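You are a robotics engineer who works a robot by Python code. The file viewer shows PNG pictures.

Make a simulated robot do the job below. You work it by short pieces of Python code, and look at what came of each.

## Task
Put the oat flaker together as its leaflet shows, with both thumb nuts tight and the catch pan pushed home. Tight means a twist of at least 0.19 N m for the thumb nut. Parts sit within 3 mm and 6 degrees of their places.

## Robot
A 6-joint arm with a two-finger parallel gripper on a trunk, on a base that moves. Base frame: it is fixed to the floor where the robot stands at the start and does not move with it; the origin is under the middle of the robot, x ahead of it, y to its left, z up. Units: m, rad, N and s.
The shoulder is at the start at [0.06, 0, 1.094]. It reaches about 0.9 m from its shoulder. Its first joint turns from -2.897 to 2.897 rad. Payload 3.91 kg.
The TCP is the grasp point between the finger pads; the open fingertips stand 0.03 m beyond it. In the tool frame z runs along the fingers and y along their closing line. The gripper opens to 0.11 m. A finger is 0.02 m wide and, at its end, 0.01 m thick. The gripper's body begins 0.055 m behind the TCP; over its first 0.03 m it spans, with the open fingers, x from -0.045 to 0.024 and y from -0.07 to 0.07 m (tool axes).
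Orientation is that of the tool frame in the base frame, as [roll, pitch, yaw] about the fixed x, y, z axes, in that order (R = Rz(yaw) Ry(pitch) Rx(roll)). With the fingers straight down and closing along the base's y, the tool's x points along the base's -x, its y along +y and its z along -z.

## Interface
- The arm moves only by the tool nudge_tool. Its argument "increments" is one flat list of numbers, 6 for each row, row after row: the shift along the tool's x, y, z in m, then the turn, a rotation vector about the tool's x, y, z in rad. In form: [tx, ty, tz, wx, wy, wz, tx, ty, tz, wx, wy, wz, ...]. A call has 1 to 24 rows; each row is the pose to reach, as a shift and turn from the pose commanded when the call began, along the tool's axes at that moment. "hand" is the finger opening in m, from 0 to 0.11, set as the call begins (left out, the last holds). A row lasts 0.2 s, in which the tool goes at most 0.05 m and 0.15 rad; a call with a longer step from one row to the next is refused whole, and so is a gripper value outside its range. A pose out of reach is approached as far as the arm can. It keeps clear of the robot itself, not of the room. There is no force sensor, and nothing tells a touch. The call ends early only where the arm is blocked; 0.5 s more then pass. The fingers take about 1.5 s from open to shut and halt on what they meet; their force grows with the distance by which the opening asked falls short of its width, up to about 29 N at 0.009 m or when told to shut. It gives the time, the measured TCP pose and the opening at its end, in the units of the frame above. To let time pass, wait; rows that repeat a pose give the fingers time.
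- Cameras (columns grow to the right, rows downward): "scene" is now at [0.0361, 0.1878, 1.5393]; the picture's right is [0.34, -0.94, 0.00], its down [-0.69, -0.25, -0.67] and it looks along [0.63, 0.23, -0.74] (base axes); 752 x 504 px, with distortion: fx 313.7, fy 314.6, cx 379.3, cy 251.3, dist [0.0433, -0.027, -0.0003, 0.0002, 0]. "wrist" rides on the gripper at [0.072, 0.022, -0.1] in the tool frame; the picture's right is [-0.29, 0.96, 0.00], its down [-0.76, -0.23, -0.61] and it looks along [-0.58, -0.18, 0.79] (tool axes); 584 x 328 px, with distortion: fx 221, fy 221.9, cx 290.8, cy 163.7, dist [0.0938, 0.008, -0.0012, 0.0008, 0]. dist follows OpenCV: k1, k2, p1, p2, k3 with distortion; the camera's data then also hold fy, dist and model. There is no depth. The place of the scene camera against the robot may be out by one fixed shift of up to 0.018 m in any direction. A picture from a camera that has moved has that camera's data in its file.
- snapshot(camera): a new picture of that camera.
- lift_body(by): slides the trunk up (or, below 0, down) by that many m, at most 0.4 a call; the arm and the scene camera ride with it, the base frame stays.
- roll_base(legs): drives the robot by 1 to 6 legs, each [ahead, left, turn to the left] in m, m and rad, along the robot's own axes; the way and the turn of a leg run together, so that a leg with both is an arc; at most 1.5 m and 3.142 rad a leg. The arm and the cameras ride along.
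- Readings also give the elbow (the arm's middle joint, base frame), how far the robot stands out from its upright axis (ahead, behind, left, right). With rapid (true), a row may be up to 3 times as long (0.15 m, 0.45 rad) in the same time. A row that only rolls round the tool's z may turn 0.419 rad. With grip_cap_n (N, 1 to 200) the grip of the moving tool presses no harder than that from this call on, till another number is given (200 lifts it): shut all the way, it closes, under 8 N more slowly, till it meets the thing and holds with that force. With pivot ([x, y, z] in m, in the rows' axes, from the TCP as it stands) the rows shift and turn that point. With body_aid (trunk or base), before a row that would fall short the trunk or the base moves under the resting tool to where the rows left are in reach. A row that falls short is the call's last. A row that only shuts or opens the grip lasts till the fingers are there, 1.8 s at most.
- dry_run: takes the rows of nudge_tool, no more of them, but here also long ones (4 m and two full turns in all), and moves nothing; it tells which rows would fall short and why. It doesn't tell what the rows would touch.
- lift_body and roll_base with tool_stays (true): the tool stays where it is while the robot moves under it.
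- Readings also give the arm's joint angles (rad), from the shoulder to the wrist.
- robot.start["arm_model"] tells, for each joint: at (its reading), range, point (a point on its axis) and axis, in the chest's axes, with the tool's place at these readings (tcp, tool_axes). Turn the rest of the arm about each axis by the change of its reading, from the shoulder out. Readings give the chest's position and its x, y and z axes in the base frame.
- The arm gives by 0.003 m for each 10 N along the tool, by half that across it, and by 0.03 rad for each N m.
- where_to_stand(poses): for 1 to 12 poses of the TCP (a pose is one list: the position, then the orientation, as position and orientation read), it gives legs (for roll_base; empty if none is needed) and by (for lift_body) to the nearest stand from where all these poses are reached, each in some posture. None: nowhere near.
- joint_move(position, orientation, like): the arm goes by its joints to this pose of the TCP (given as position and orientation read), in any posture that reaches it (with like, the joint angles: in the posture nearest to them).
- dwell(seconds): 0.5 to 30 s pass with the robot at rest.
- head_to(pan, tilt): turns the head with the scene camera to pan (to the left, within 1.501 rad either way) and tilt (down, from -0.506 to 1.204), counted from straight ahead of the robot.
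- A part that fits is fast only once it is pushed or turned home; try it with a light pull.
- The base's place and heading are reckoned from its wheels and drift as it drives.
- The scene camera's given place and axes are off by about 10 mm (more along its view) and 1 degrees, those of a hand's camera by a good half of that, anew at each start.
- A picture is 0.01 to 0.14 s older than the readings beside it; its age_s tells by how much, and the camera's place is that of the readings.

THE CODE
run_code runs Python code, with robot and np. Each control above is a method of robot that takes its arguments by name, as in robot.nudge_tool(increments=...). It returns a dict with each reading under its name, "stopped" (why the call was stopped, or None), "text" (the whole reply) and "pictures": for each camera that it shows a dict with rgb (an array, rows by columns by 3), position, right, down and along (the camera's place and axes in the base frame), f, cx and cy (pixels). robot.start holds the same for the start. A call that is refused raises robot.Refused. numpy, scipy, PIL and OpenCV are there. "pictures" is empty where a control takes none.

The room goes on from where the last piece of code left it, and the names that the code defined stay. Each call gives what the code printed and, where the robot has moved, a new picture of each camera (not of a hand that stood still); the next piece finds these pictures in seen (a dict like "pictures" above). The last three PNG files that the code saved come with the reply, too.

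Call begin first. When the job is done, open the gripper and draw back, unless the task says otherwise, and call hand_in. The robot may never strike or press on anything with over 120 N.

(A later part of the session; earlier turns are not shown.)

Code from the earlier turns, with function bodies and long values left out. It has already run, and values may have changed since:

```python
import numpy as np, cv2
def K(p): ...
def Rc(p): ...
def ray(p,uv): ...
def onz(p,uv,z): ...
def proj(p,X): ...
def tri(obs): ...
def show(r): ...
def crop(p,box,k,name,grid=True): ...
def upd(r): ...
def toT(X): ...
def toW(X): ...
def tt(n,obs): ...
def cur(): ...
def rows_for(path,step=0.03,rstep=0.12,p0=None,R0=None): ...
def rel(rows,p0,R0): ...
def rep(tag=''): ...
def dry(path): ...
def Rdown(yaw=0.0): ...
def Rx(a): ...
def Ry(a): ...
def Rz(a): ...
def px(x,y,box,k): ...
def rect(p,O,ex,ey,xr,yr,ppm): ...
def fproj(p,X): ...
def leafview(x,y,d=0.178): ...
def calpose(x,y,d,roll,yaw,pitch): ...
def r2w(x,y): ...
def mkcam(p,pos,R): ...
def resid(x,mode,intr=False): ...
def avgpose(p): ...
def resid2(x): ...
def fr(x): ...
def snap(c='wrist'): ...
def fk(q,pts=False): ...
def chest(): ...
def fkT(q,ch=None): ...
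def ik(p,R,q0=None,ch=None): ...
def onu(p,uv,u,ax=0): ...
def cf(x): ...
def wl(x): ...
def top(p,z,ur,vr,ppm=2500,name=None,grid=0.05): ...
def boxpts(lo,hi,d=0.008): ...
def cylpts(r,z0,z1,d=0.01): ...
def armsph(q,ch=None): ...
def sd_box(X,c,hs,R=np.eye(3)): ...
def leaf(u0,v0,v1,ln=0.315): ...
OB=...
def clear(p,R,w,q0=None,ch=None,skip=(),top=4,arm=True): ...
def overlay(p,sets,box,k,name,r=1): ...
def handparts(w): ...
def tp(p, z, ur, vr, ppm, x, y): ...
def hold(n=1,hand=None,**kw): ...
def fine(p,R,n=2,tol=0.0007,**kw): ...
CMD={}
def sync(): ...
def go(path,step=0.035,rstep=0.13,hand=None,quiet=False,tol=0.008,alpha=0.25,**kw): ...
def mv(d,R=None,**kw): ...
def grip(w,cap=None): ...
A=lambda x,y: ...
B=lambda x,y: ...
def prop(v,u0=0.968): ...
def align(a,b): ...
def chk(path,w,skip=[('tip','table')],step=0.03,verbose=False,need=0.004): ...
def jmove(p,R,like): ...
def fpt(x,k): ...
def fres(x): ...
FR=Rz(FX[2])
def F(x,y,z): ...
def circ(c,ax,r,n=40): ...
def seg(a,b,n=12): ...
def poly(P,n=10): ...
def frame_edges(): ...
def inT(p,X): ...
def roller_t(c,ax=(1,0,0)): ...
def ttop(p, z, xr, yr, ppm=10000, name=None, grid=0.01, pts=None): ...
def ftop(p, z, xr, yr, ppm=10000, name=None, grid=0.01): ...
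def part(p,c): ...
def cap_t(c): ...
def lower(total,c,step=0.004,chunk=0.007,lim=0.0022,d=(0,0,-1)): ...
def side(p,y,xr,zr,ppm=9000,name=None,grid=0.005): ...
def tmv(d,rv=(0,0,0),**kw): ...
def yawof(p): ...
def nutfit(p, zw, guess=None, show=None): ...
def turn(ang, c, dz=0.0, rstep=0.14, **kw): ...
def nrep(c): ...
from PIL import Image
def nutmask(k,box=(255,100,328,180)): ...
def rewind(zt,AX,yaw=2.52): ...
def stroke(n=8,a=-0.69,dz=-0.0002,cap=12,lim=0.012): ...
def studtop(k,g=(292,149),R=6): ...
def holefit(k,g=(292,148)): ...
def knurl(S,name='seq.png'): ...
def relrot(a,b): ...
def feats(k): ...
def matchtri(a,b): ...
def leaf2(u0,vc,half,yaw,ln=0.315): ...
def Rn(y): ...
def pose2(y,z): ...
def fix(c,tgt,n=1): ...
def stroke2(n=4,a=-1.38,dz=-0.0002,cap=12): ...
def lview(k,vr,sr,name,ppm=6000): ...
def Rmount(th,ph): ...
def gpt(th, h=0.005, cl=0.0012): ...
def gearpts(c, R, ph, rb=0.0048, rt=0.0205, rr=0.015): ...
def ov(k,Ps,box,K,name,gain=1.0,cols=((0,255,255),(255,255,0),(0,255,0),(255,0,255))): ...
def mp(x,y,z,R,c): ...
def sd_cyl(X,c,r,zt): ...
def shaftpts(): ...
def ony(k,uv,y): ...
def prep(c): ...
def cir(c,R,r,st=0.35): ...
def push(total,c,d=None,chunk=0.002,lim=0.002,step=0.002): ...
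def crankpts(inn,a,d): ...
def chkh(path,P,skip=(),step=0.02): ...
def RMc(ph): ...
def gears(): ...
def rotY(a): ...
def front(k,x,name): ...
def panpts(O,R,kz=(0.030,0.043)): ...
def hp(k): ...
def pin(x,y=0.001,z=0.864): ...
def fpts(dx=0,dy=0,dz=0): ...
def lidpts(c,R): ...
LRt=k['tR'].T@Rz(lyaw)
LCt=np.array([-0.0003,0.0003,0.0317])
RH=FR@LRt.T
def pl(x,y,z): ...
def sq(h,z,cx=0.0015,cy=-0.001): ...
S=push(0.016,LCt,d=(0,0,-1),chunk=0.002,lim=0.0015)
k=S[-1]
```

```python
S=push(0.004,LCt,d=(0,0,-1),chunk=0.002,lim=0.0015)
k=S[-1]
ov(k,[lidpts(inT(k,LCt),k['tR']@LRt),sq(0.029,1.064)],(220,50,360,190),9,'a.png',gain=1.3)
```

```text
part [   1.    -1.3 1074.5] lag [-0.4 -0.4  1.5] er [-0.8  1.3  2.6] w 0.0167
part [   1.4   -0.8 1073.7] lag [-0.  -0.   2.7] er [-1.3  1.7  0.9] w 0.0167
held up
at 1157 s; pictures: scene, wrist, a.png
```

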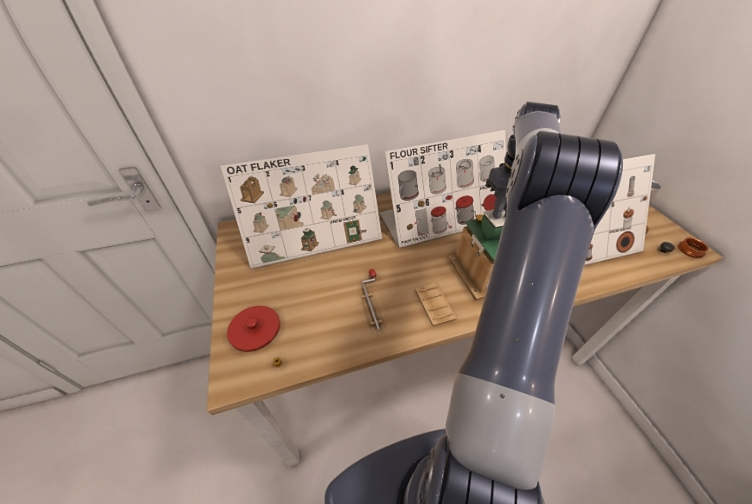

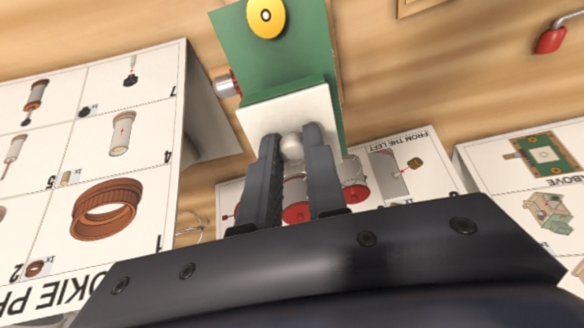

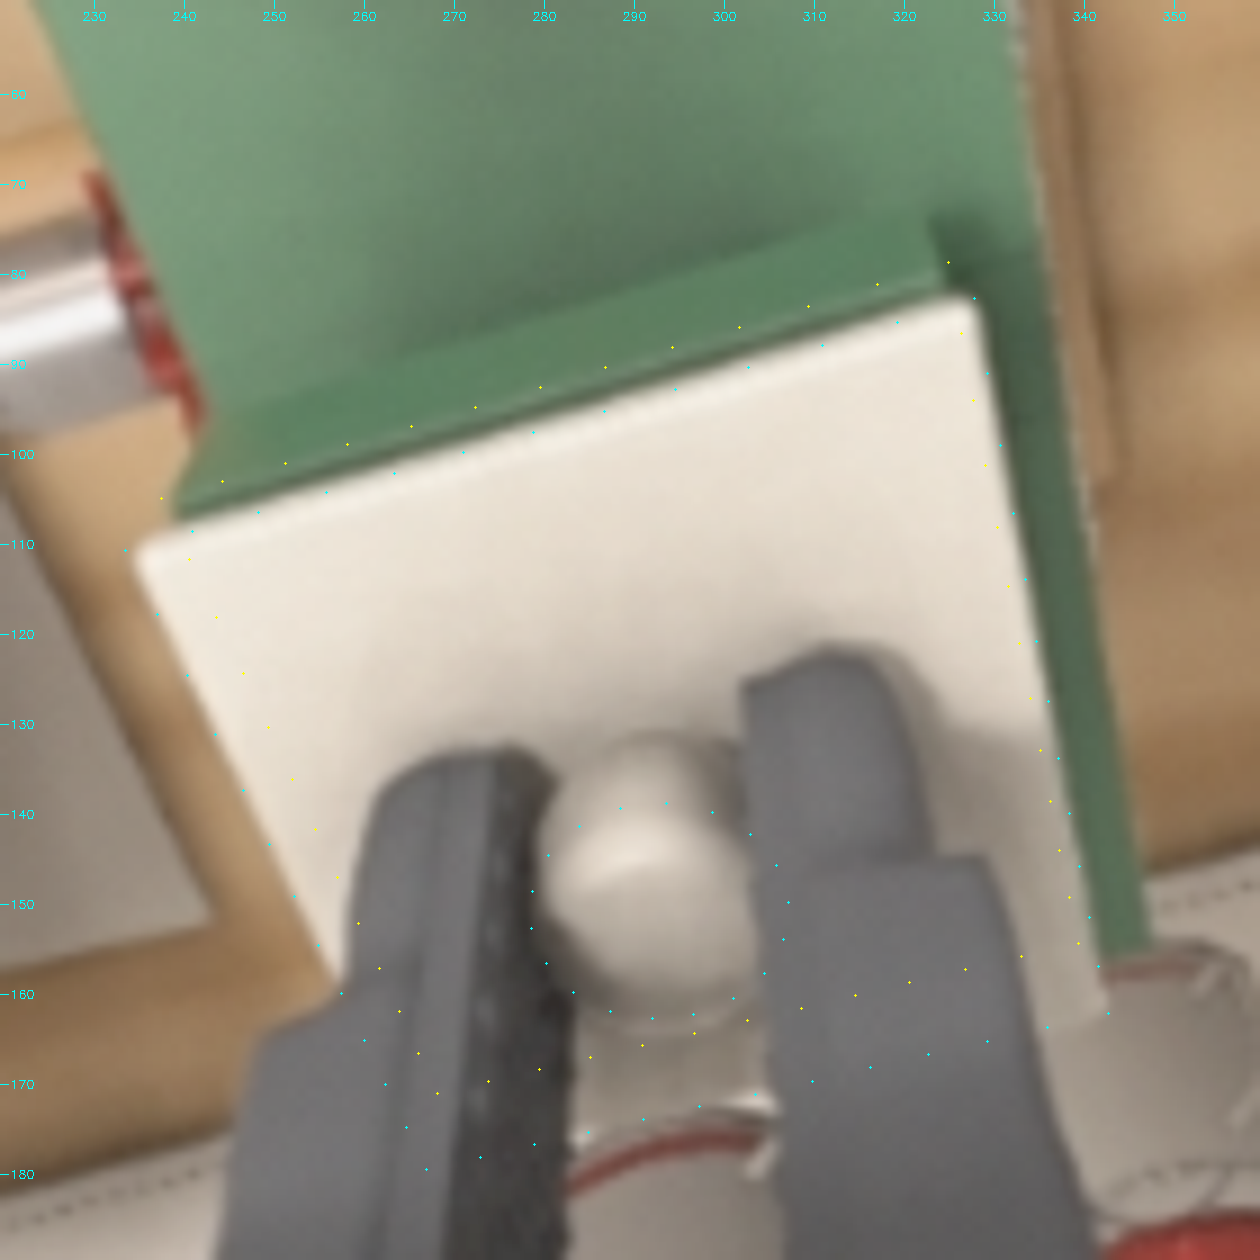

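```python
k=prep(LCt)
zl=part(k,LCt)[2]
a=ftop(k,zl,(-0.04,0.0),(-0.04,0.04),16000,None,0.005)
b=ftop(k,1.0625,(-0.04,0.0),(-0.04,0.04),16000,None,0.005)
Image.fromarray(np.vstack([a,b])).save('a.png')
```

```text
part [   1.4   -0.8 1073.7] lag [-0.  -0.   2.7] er [-1.3  1.7  0.9] w 0.0167
at 1157 s; pictures: a.png
```

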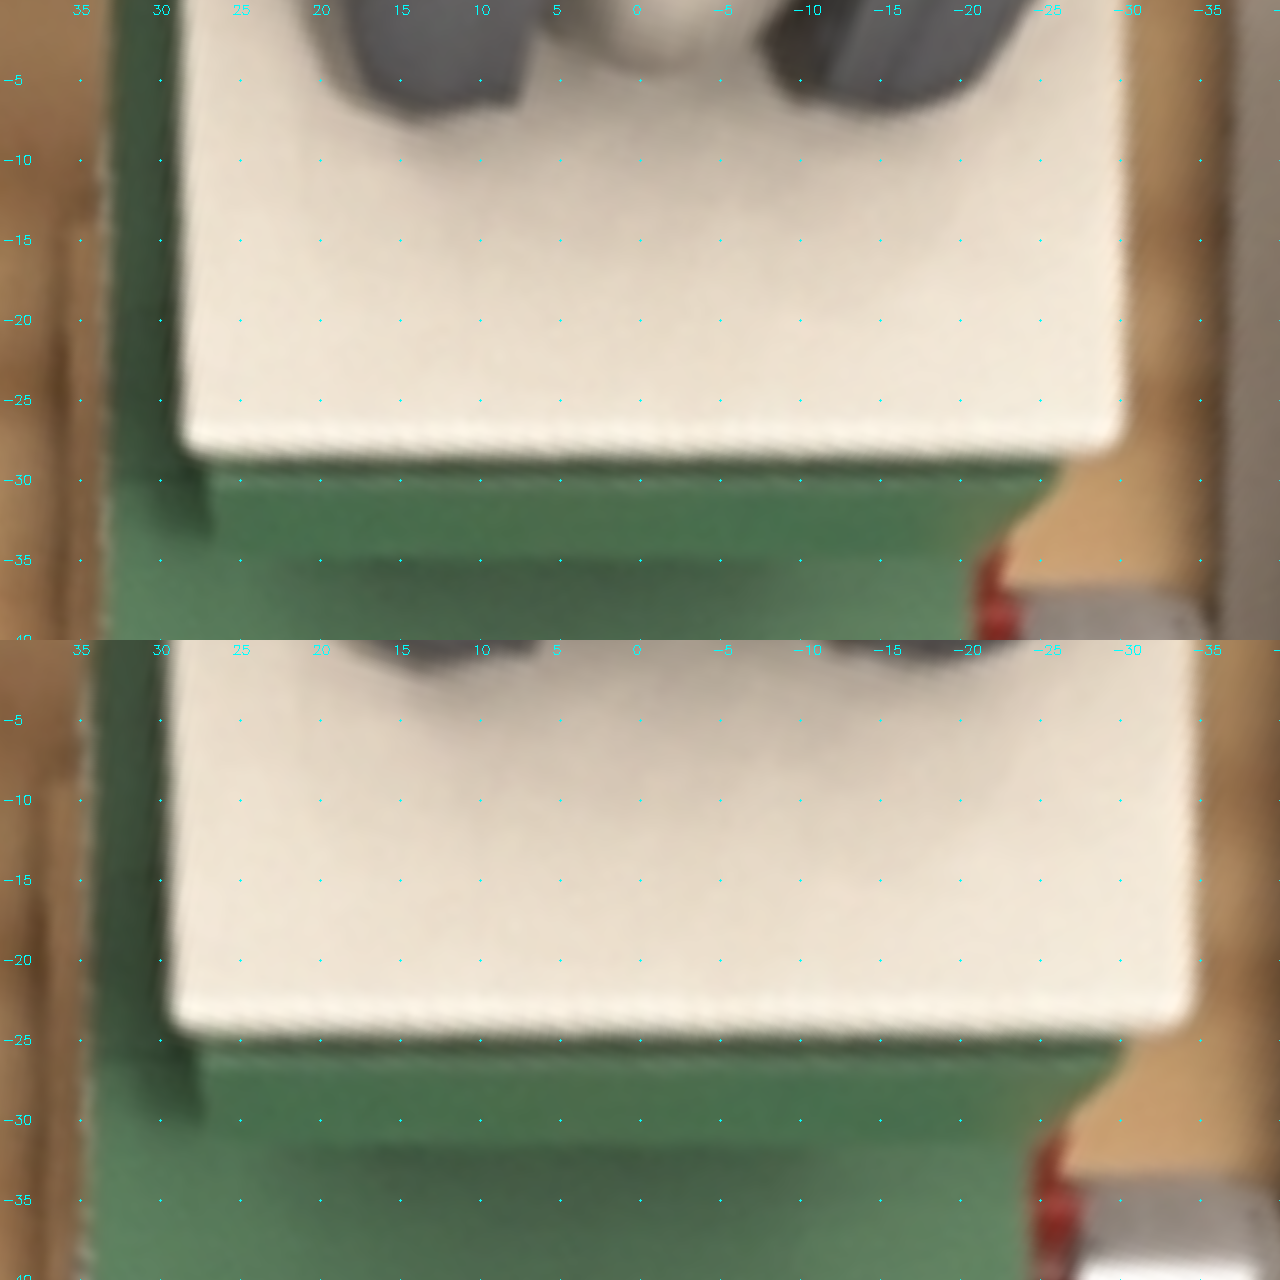

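```python
p0=CMD['p'].copy()
for dx,dy in [(0.0008,0),(0.0008,-0.0008),(0,-0.0008),(0,0),(0,0.0008),(0.0008,0.0008),(0,0)]:
    go((p0+FR@np.array([dx,dy,0]),CMD['R']),step=0.002,alpha=0,quiet=True)
    print(dx,dy,end=' ');k=prep(LCt)
    if part(k,LCt)[2]<1.0722: print('went in');break
```

```text
0.0008 0 part [   1.4   -0.9 1073.6] lag [-0.9 -0.1  2.6] er [0.1 1.8 1. ] w 0.0167
0.0008 -0.0008 part [   1.2   -0.8 1074.4] lag [-1.   0.8  3.4] er [0.8 3.5 2.1] w 0.0167
0 -0.0008 part [   0.9   -0.5 1073.5] lag [-0.7  1.1  2.5] er [-1.1 -2.7  1.3] w 0.0167
0 0 part [   0.9   -0.6 1073.5] lag [-0.7  0.2  2.5] er [-0.8 -2.7  1.5] w 0.0167
0 0.0008 part [   0.9   -0.5 1073.5] lag [-0.7 -0.5  2.5] er [-1.3 -2.9  1.1] w 0.0167
0.0008 0.0008 part [   0.9   -0.5 1073.5] lag [-1.5 -0.5  2.5] er [-1.2 -1.   1.3] w 0.0167
0 0 part [   0.9   -0.5 1073.5] lag [-0.7  0.3  2.5] er [-1.  -2.3  1.6] w 0.0167
at 1159 s; pictures: scene, wrist
```

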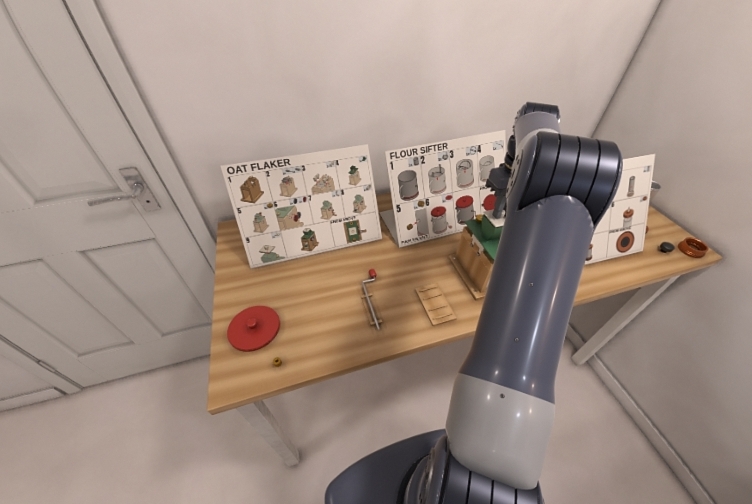

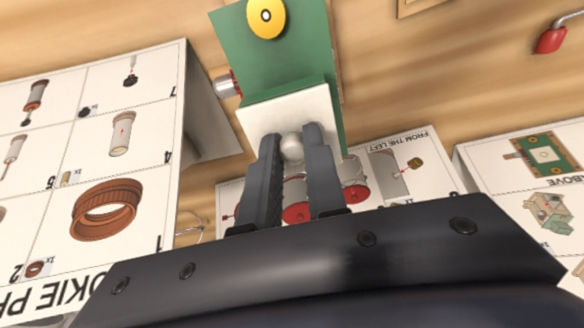

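```python
ks=snap('scene')
uv=fproj(ks,np.array([F(0,0,1.065)]))[0];print(uv)
a=crop(ks,(int(uv[0])-30,int(uv[1])-30,int(uv[0])+30,int(uv[1])+30),12,'a.png')
go((p0+np.array([0,0,0.0022]),CMD['R']),step=0.002,alpha=0,quiet=True);prep(LCt)
p1=CMD['p'].copy()
for dx,dy in [(0.002,0),(0,0),(-0.002,0),(0,0),(0,0.002),(0,0),(0,-0.002),(0,0)]:
    go((p1+FR@np.array([dx,dy,0]),CMD['R']),step=0.002,alpha=0,quiet=True)
    print(dx,dy,end=' ');k=prep(LCt)
```

```text
[501.5886 219.4229]
part [   1.2   -0.8 1073.9] lag [-0.3  0.   0.7] er [-0.9 -2.3  1.3] w 0.0167
0.002 0 part [   4.7   -0.6 1073.8] lag [1.1 0.2 0.6] er [-0.2 -3.8  1.7] w 0.0167
0 0 part [   2.    -1.3 1074.8] lag [ 0.3 -0.5  1.6] er [-0.1 -6.2  2. ] w 0.0167
-0.002 0 part [   0.4   -0.6 1074.1] lag [0.8 0.3 0.9] er [-1.8 -2.6  2.6] w 0.0167
0 0 part [   1.4   -1.5 1074.9] lag [-0.1 -0.7  1.7] er [-2.7 -2.   1.8] w 0.0167
0 0.002 part [   1.2   -0.2 1075.1] lag [-0.4 -1.3  1.9] er [-2.  -2.4  2.2] w 0.0167
0 0 part [   1.3   -0.2 1075.1] lag [-0.3  0.7  1.9] er [-1.8 -2.1  2.4] w 0.0167
0 -0.002 part [   2.5   -1.7 1074.4] lag [0.9 1.  1.2] er [ 0.4 -3.5  2.6] w 0.0167
0 0 part [   1.6   -0.7 1073.8] lag [-0.   0.2  0.6] er [-2.  -3.2  1.2] w 0.0167
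at 1164 s; pictures: scene, wrist, a.png
```

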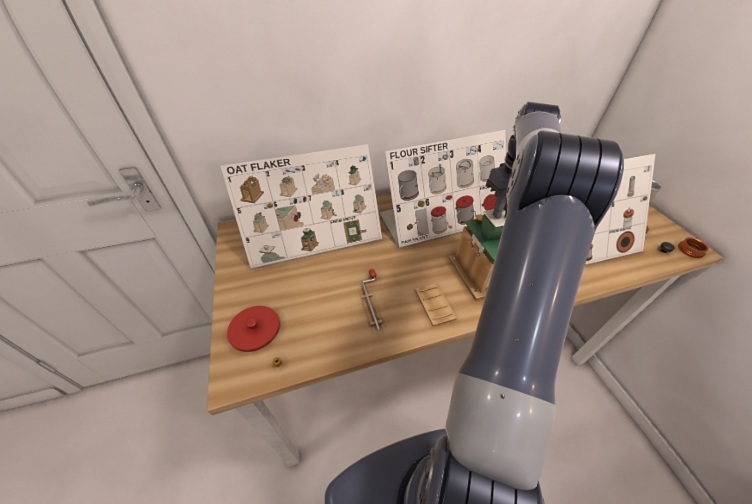

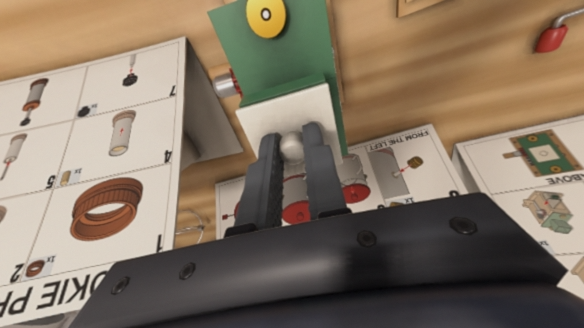

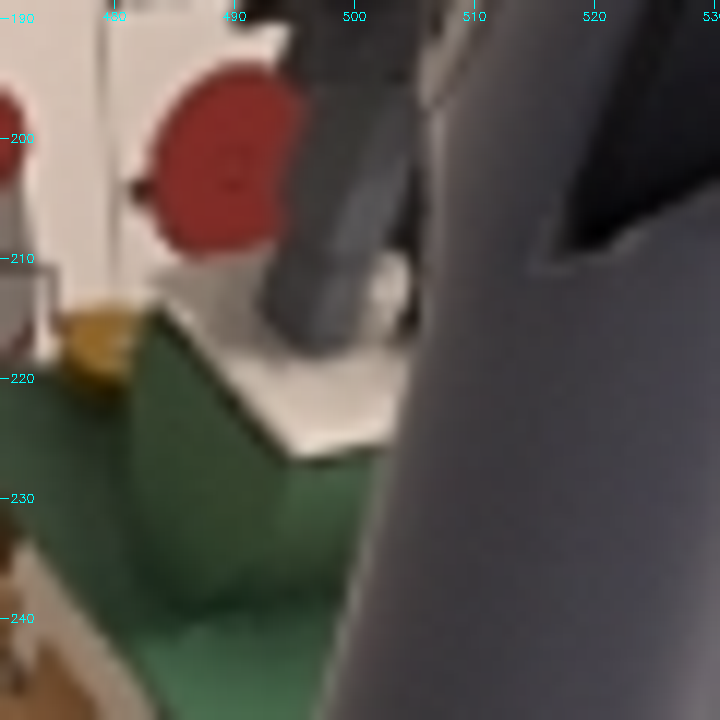

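```python
go((p1+FR@np.array([0.0013,-0.0002,0.0005]),CMD['R']),step=0.002,alpha=0,quiet=True);prep(LCt)
S=push(0.012,LCt,d=(0,0,-1),chunk=0.0015,lim=0.003)
k=S[-1]
ov(k,[lidpts(inT(k,LCt),k['tR']@LRt),sq(0.029,1.064)],(220,50,360,190),9,'a.png',gain=1.3)
```

```text
part [   4.1   -0.5 1073.8] lag [1.2 0.6 0.1] er [-2.  -4.3  2.9] w 0.0167
part [   4.1   -0.5 1073.6] lag [1.1 0.5 1.4] er [-2.1 -6.2  3. ] w 0.0167
part [   3.    -1.4 1072.8] lag [ 0.  -0.3  2.1] er [-1.2 -5.4  3.1] w 0.0167
part [   2.7   -1.5 1072.4] lag [-0.3 -0.4  3.2] er [-1.4 -4.7  2.7] w 0.0163
held up
at 1166 s; pictures: scene, wrist, a.png
```

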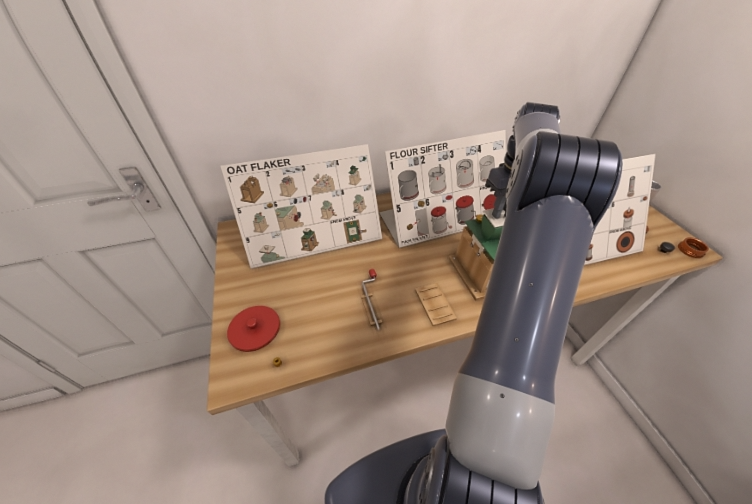

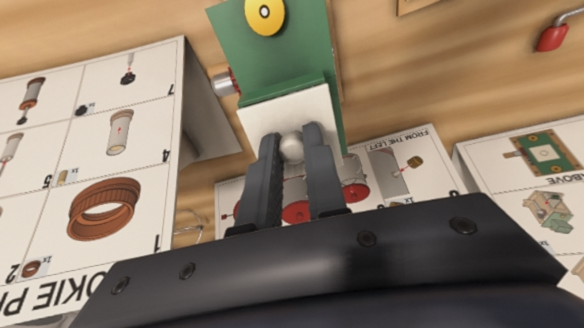

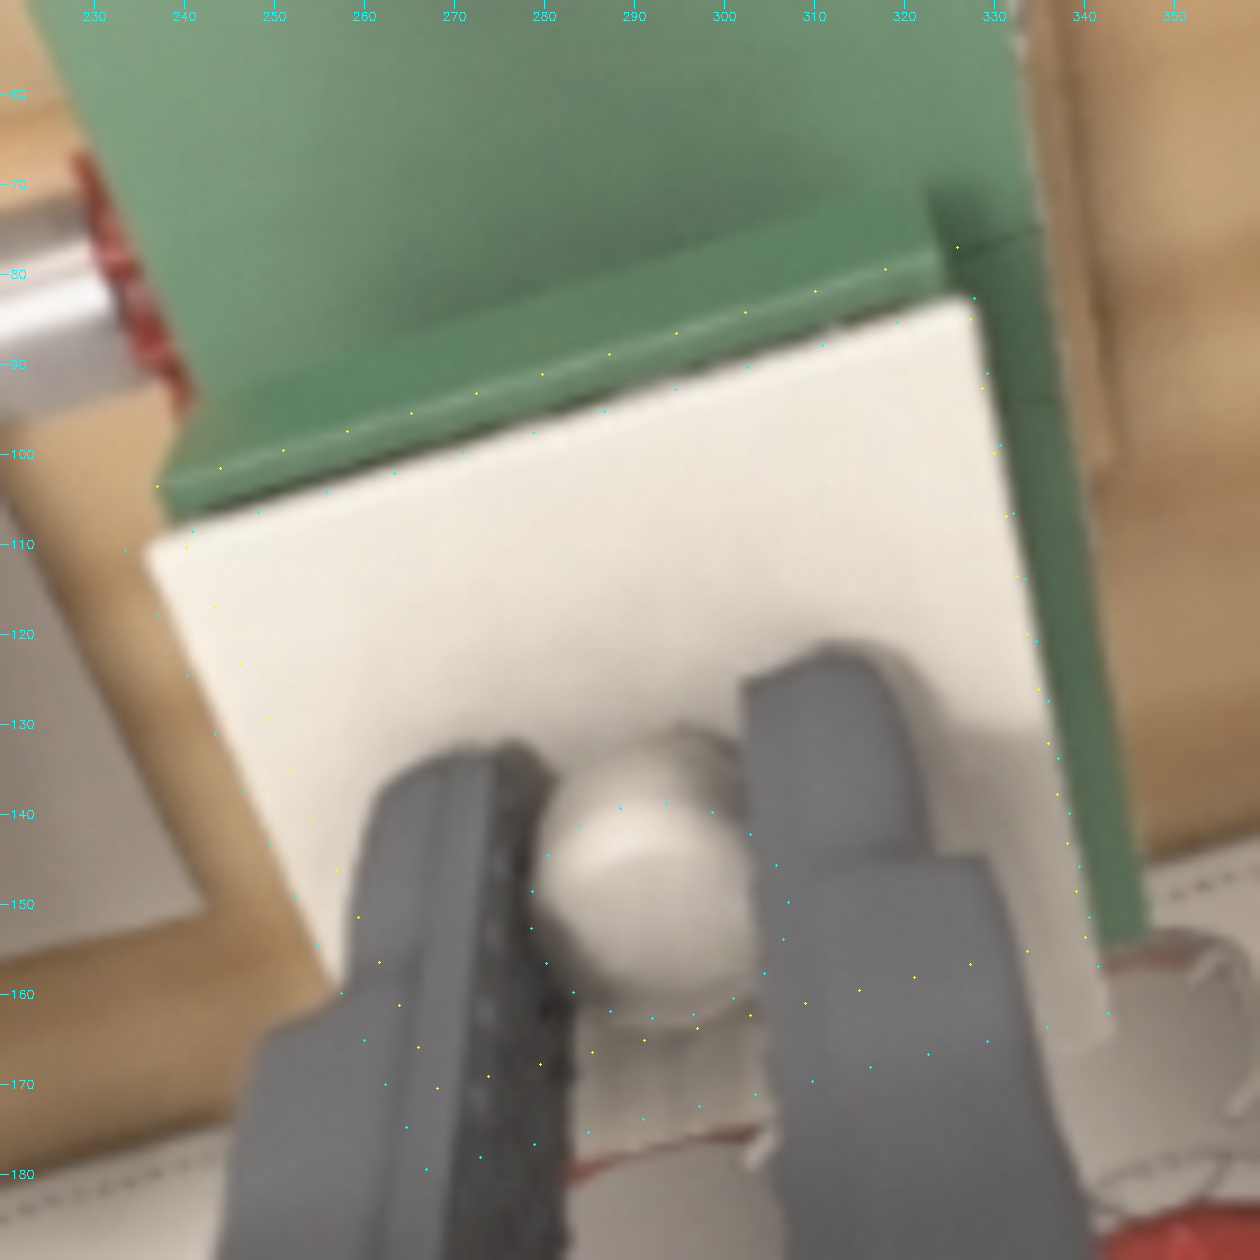

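```python
mv((0,0.0003,0.0015),step=0.002,quiet=True);prep(LCt)
for i in range(4):
    mv(FR@np.array([-0.001,0,0]),step=0.002,quiet=True);k=prep(LCt)
    if k['lag'][0]>0.0013: break
ov(k,[lidpts(inT(k,LCt),k['tR']@LRt),sq(0.029,1.064)],(220,50,360,190),9,'a.png',gain=1.3)
```

```text
part [   2.6   -1.4 1072.5] lag [-0.3 -0.6  1.8] er [-1.6 -3.5  2.6] w 0.0163
part [   1.8   -0.9 1072.1] lag [-0.1 -0.2  1.4] er [-1.4 -2.8  3. ] w 0.0163
part [   1.1   -0.9 1072. ] lag [ 0.2 -0.2  1.3] er [-1.4 -2.6  1.9] w 0.0163
part [   0.9   -1.2 1072.2] lag [ 1.  -0.5  1.5] er [-2.1 -3.6  1.5] w 0.0163
part [  -0.6   -0.7 1071. ] lag [0.5 0.1 0.3] er [-2.1 -2.7  1.5] w 0.0163
at 1168 s; pictures: scene, wrist, a.png
```

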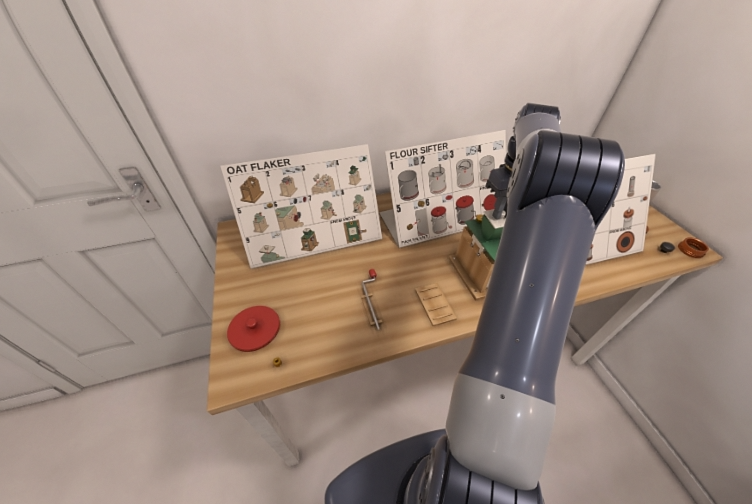

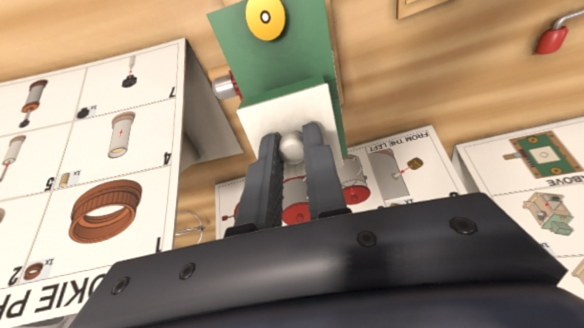

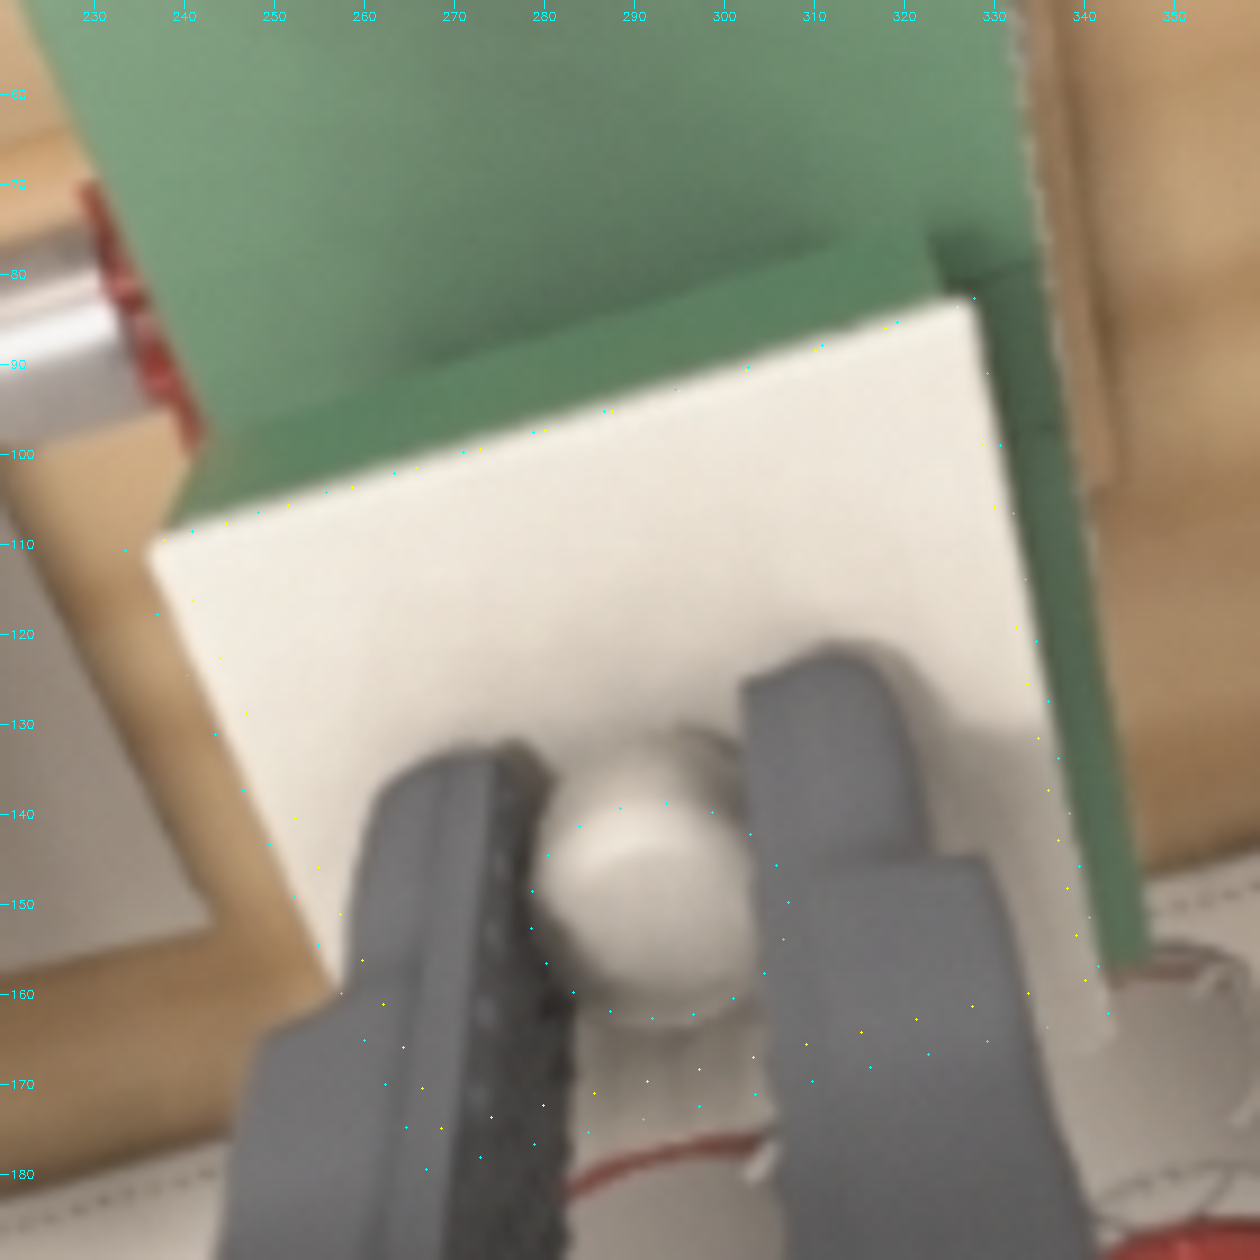

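```python
S=push(0.010,LCt,d=(0,0,-1),chunk=0.0015,lim=0.003)
k=S[-1]
ov(k,[lidpts(inT(k,LCt),k['tR']@LRt),sq(0.029,1.064)],(220,50,360,190),9,'a.png',gain=1.3)
```

```text
part [  -1.1   -0.7 1070.7] lag [0.  0.1 1.5] er [-2.7 -2.1  1.7] w 0.0163
part [  -1.    -0.1 1069.1] lag [0.1 0.6 1.4] er [-1.6 -2.7  1.8] w 0.0163
part [  -1.1   -0.1 1069.1] lag [0.  0.6 2.9] er [-1.7 -3.9  1.9] w 0.0163
part [  -0.1   -0.8 1068.5] lag [ 0.9 -0.   3.8] er [-2.5 -6.4  2.3] w 0.0163
held up
at 1170 s; pictures: scene, wrist, a.png
```

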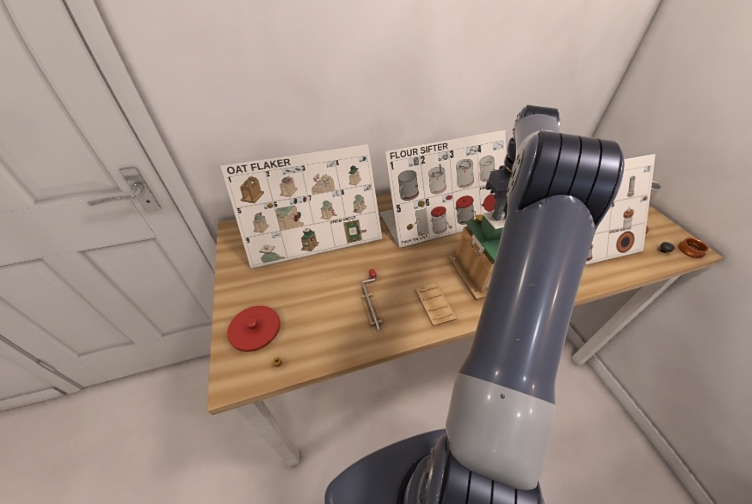

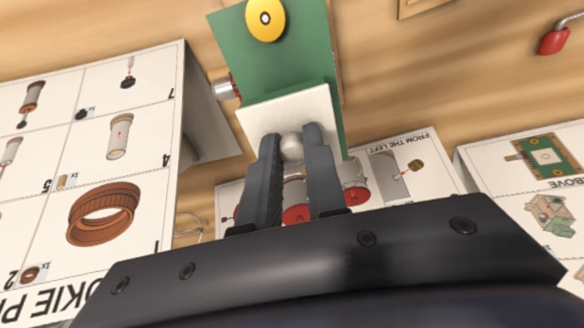

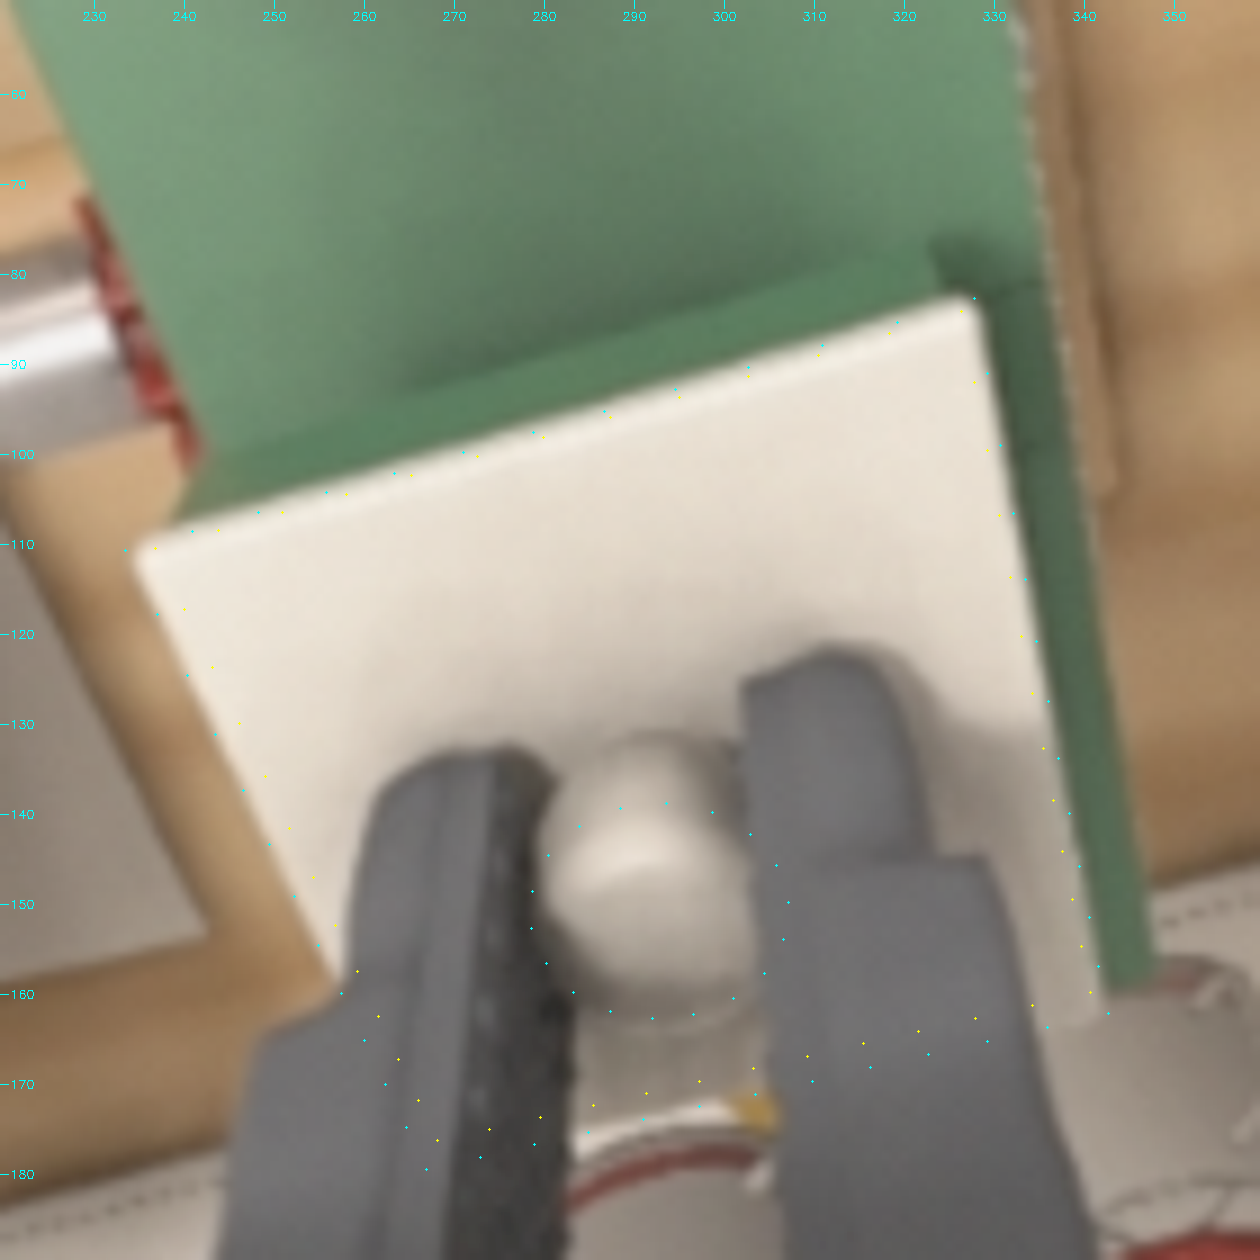

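```python
S=push(0.002,LCt,d=(0,0,-1),chunk=0.001,lim=0.003)
mv((0,0,0.003),step=0.002,quiet=True);prep(LCt)
mv((0.0005,0,0.0015),step=0.002,quiet=True);k=prep(LCt)
ov(k,[lidpts(inT(k,LCt),k['tR']@LRt),sq(0.029,1.064)],(220,50,360,190),9,'a.png',gain=1.3)
ks=snap('scene')
a=crop(ks,(471,189,531,249),12,'b.png')
```

```text
part [  -0.1   -0.8 1068.5] lag [0.9 0.  4.8] er [-2.5 -7.4  1.8] w 0.0163
part [  -0.2    0.2 1068.9] lag [0.8 1.  6.2] er [-3.1 -9.   1.9] w 0.0163
part [  -0.2    0.1 1068.9] lag [0.7 0.9 3.2] er [-3.1 -9.2  1.9] w 0.0163
part [  -0.2    0.2 1068.9] lag [0.3 1.  1.7] er [-3.4 -7.1  2.9] w 0.0163
at 1171 s; pictures: scene, wrist, a.png, b.png
```

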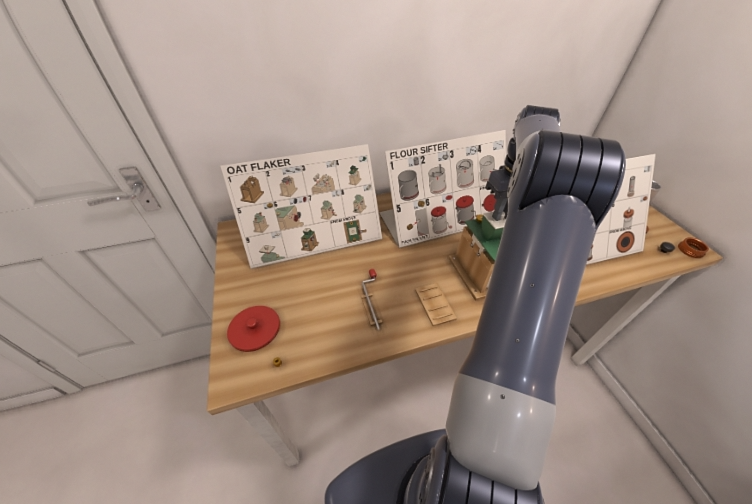

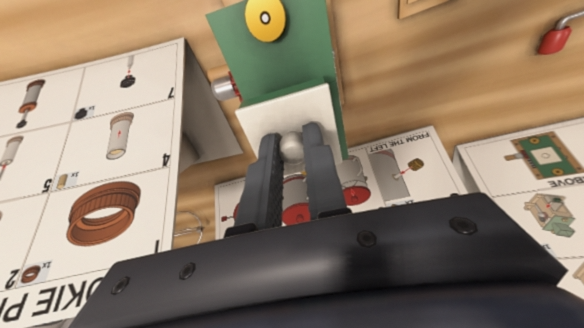

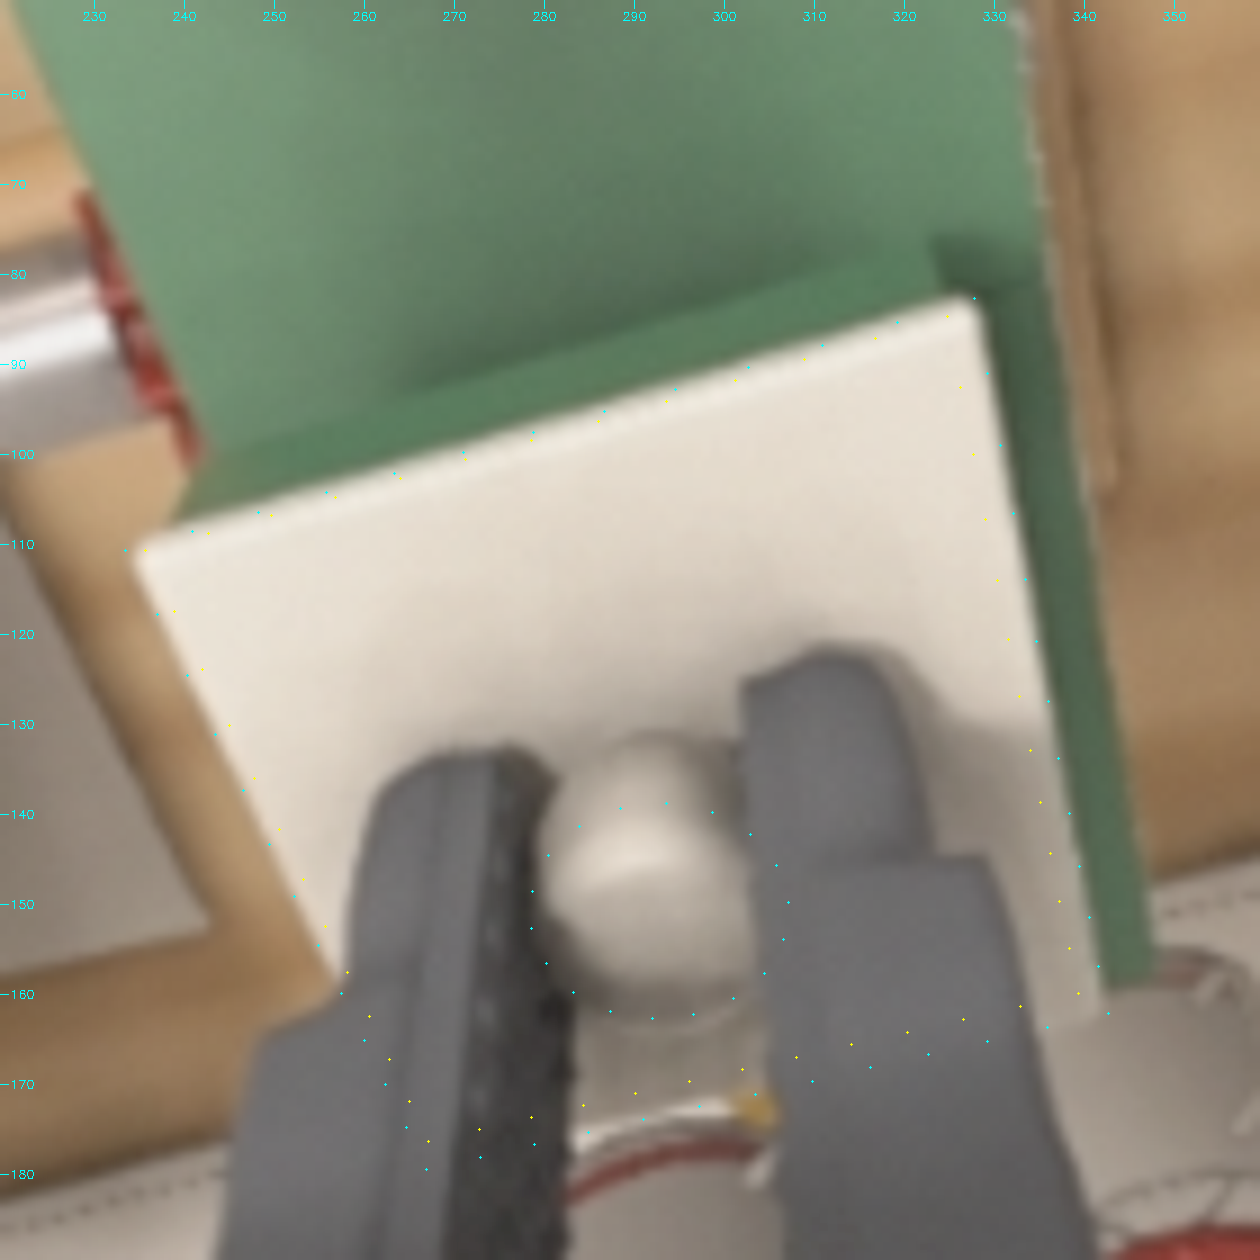

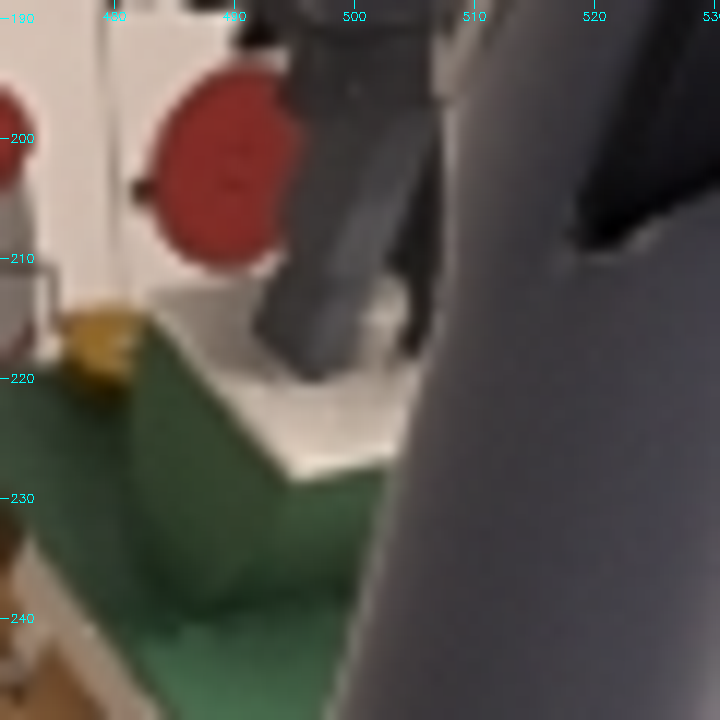

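```python
mv((0,0,0.001),step=0.002,quiet=True)
grip(0.034)
k0=snap()
mv((0,0,0.02),step=0.007,quiet=True)
mv((0,0,0.04),step=0.02)
k=snap()
LID=F(0.0,-0.0005,1.0688)
ov(k,[lidpts(LID,FR)],(200,0,380,180),7,'a.png',gain=1.1)
print(OB.keys())
```

```text
grip 0.0336 None
e(mm)[ 0.1 -1.   0.6] er(mrad)[-3 -3  1] t 1174.5 p [ 0.7668 -0.3818  1.1605] z [ 0.001 -0.005 -1.   ] y [ 0.001  1.    -0.005] w 0.0336 q [ 0.64  0.9   0.    0.67 -0.    1.57 -0.64] 
dict_keys(['table', 'wallR', 'wallB', 'cookie', 'sifter', 'oat', 'can', 'barrel', 'strainer', 'plunger', 'dough', 'wire', 'orange', 'ring', 'knob', 'frame', 'prop', 'hopper', 'studs', 'lid', 'dshaft', 'bgear', 'rknob', 'rgear', 'crank'])
at 1174 s; pictures: scene, wrist, a.png
```

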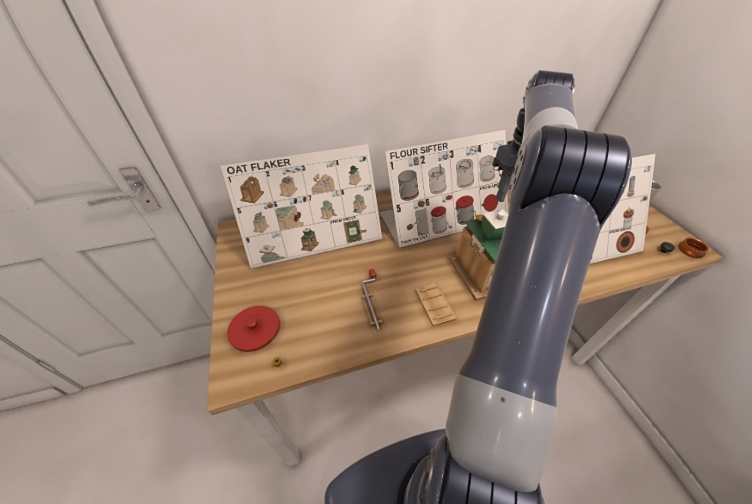

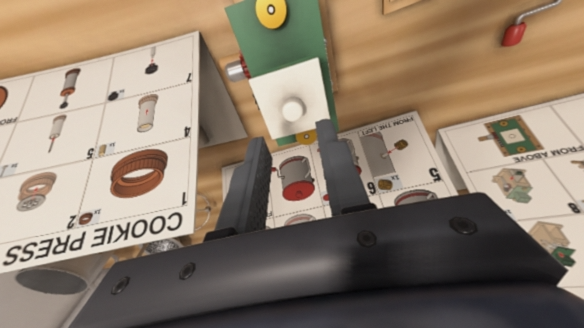

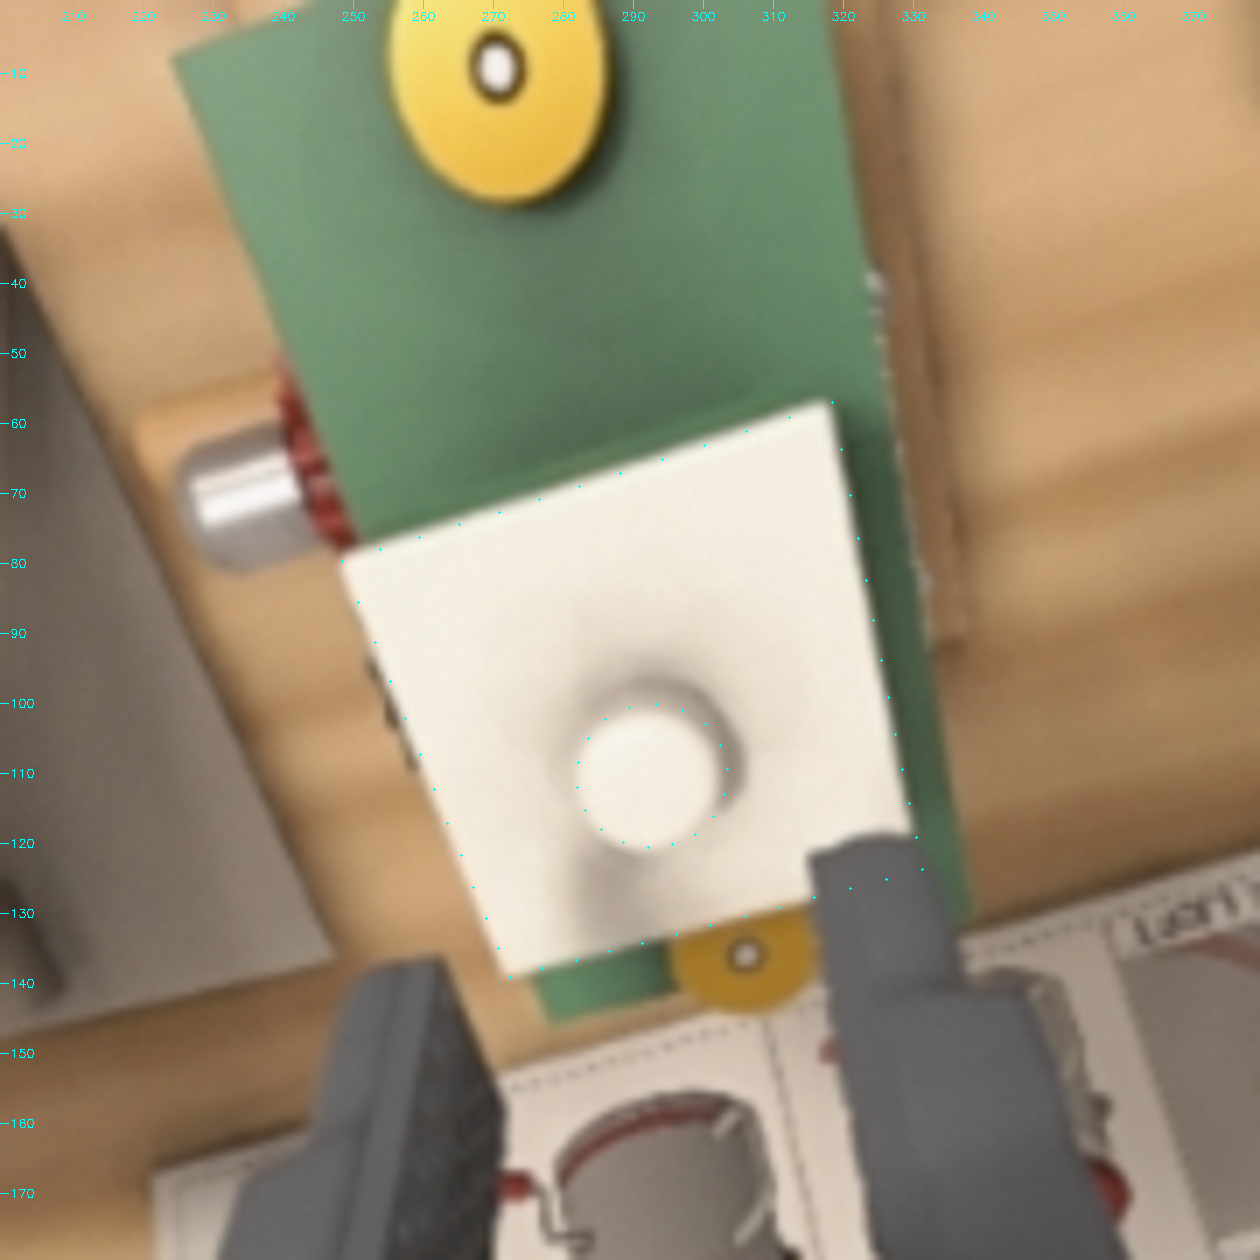

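```python
path=[(np.array([0.66,-0.37,1.16]),RH),(np.array([0.58,-0.36,1.10]),RH@Ry(0.0))]
try:
    chk(path,0.034,need=0.02)
    go(path,step=0.03)
    k=snap()
    uv=fproj(k,np.array([F(0,0,1.0)]))[0];print(uv)
    crop(k,(170,0,420,260),5,'a.png')
except Exception as e: print(e)
```

```text
worst ([(0.068, 'tip', 'hopper'), (0.092, 'fing', 'hopper')], array([ 0.74 , -0.378,  1.16 ]), array([ 0.67,  0.82,  0.  ,  0.8 , -0.  ,  1.52, -0.67])) end q [ 0.86  0.53  0.    1.47 -0.    1.14 -0.85]
e(mm)[ 0.1  1.9 -1.1] er(mrad)[-3 -3  1] t 1177.3 p [ 0.5801 -0.3581  1.0989] z [ 0.001 -0.005 -1.   ] y [ 0.001  1.    -0.005] w 0.0336 q [ 0.86  0.53  0.    1.48  0.    1.13 -0.86] 
[315.0259 226.1924]
at 1177 s; pictures: scene, wrist, a.png
```

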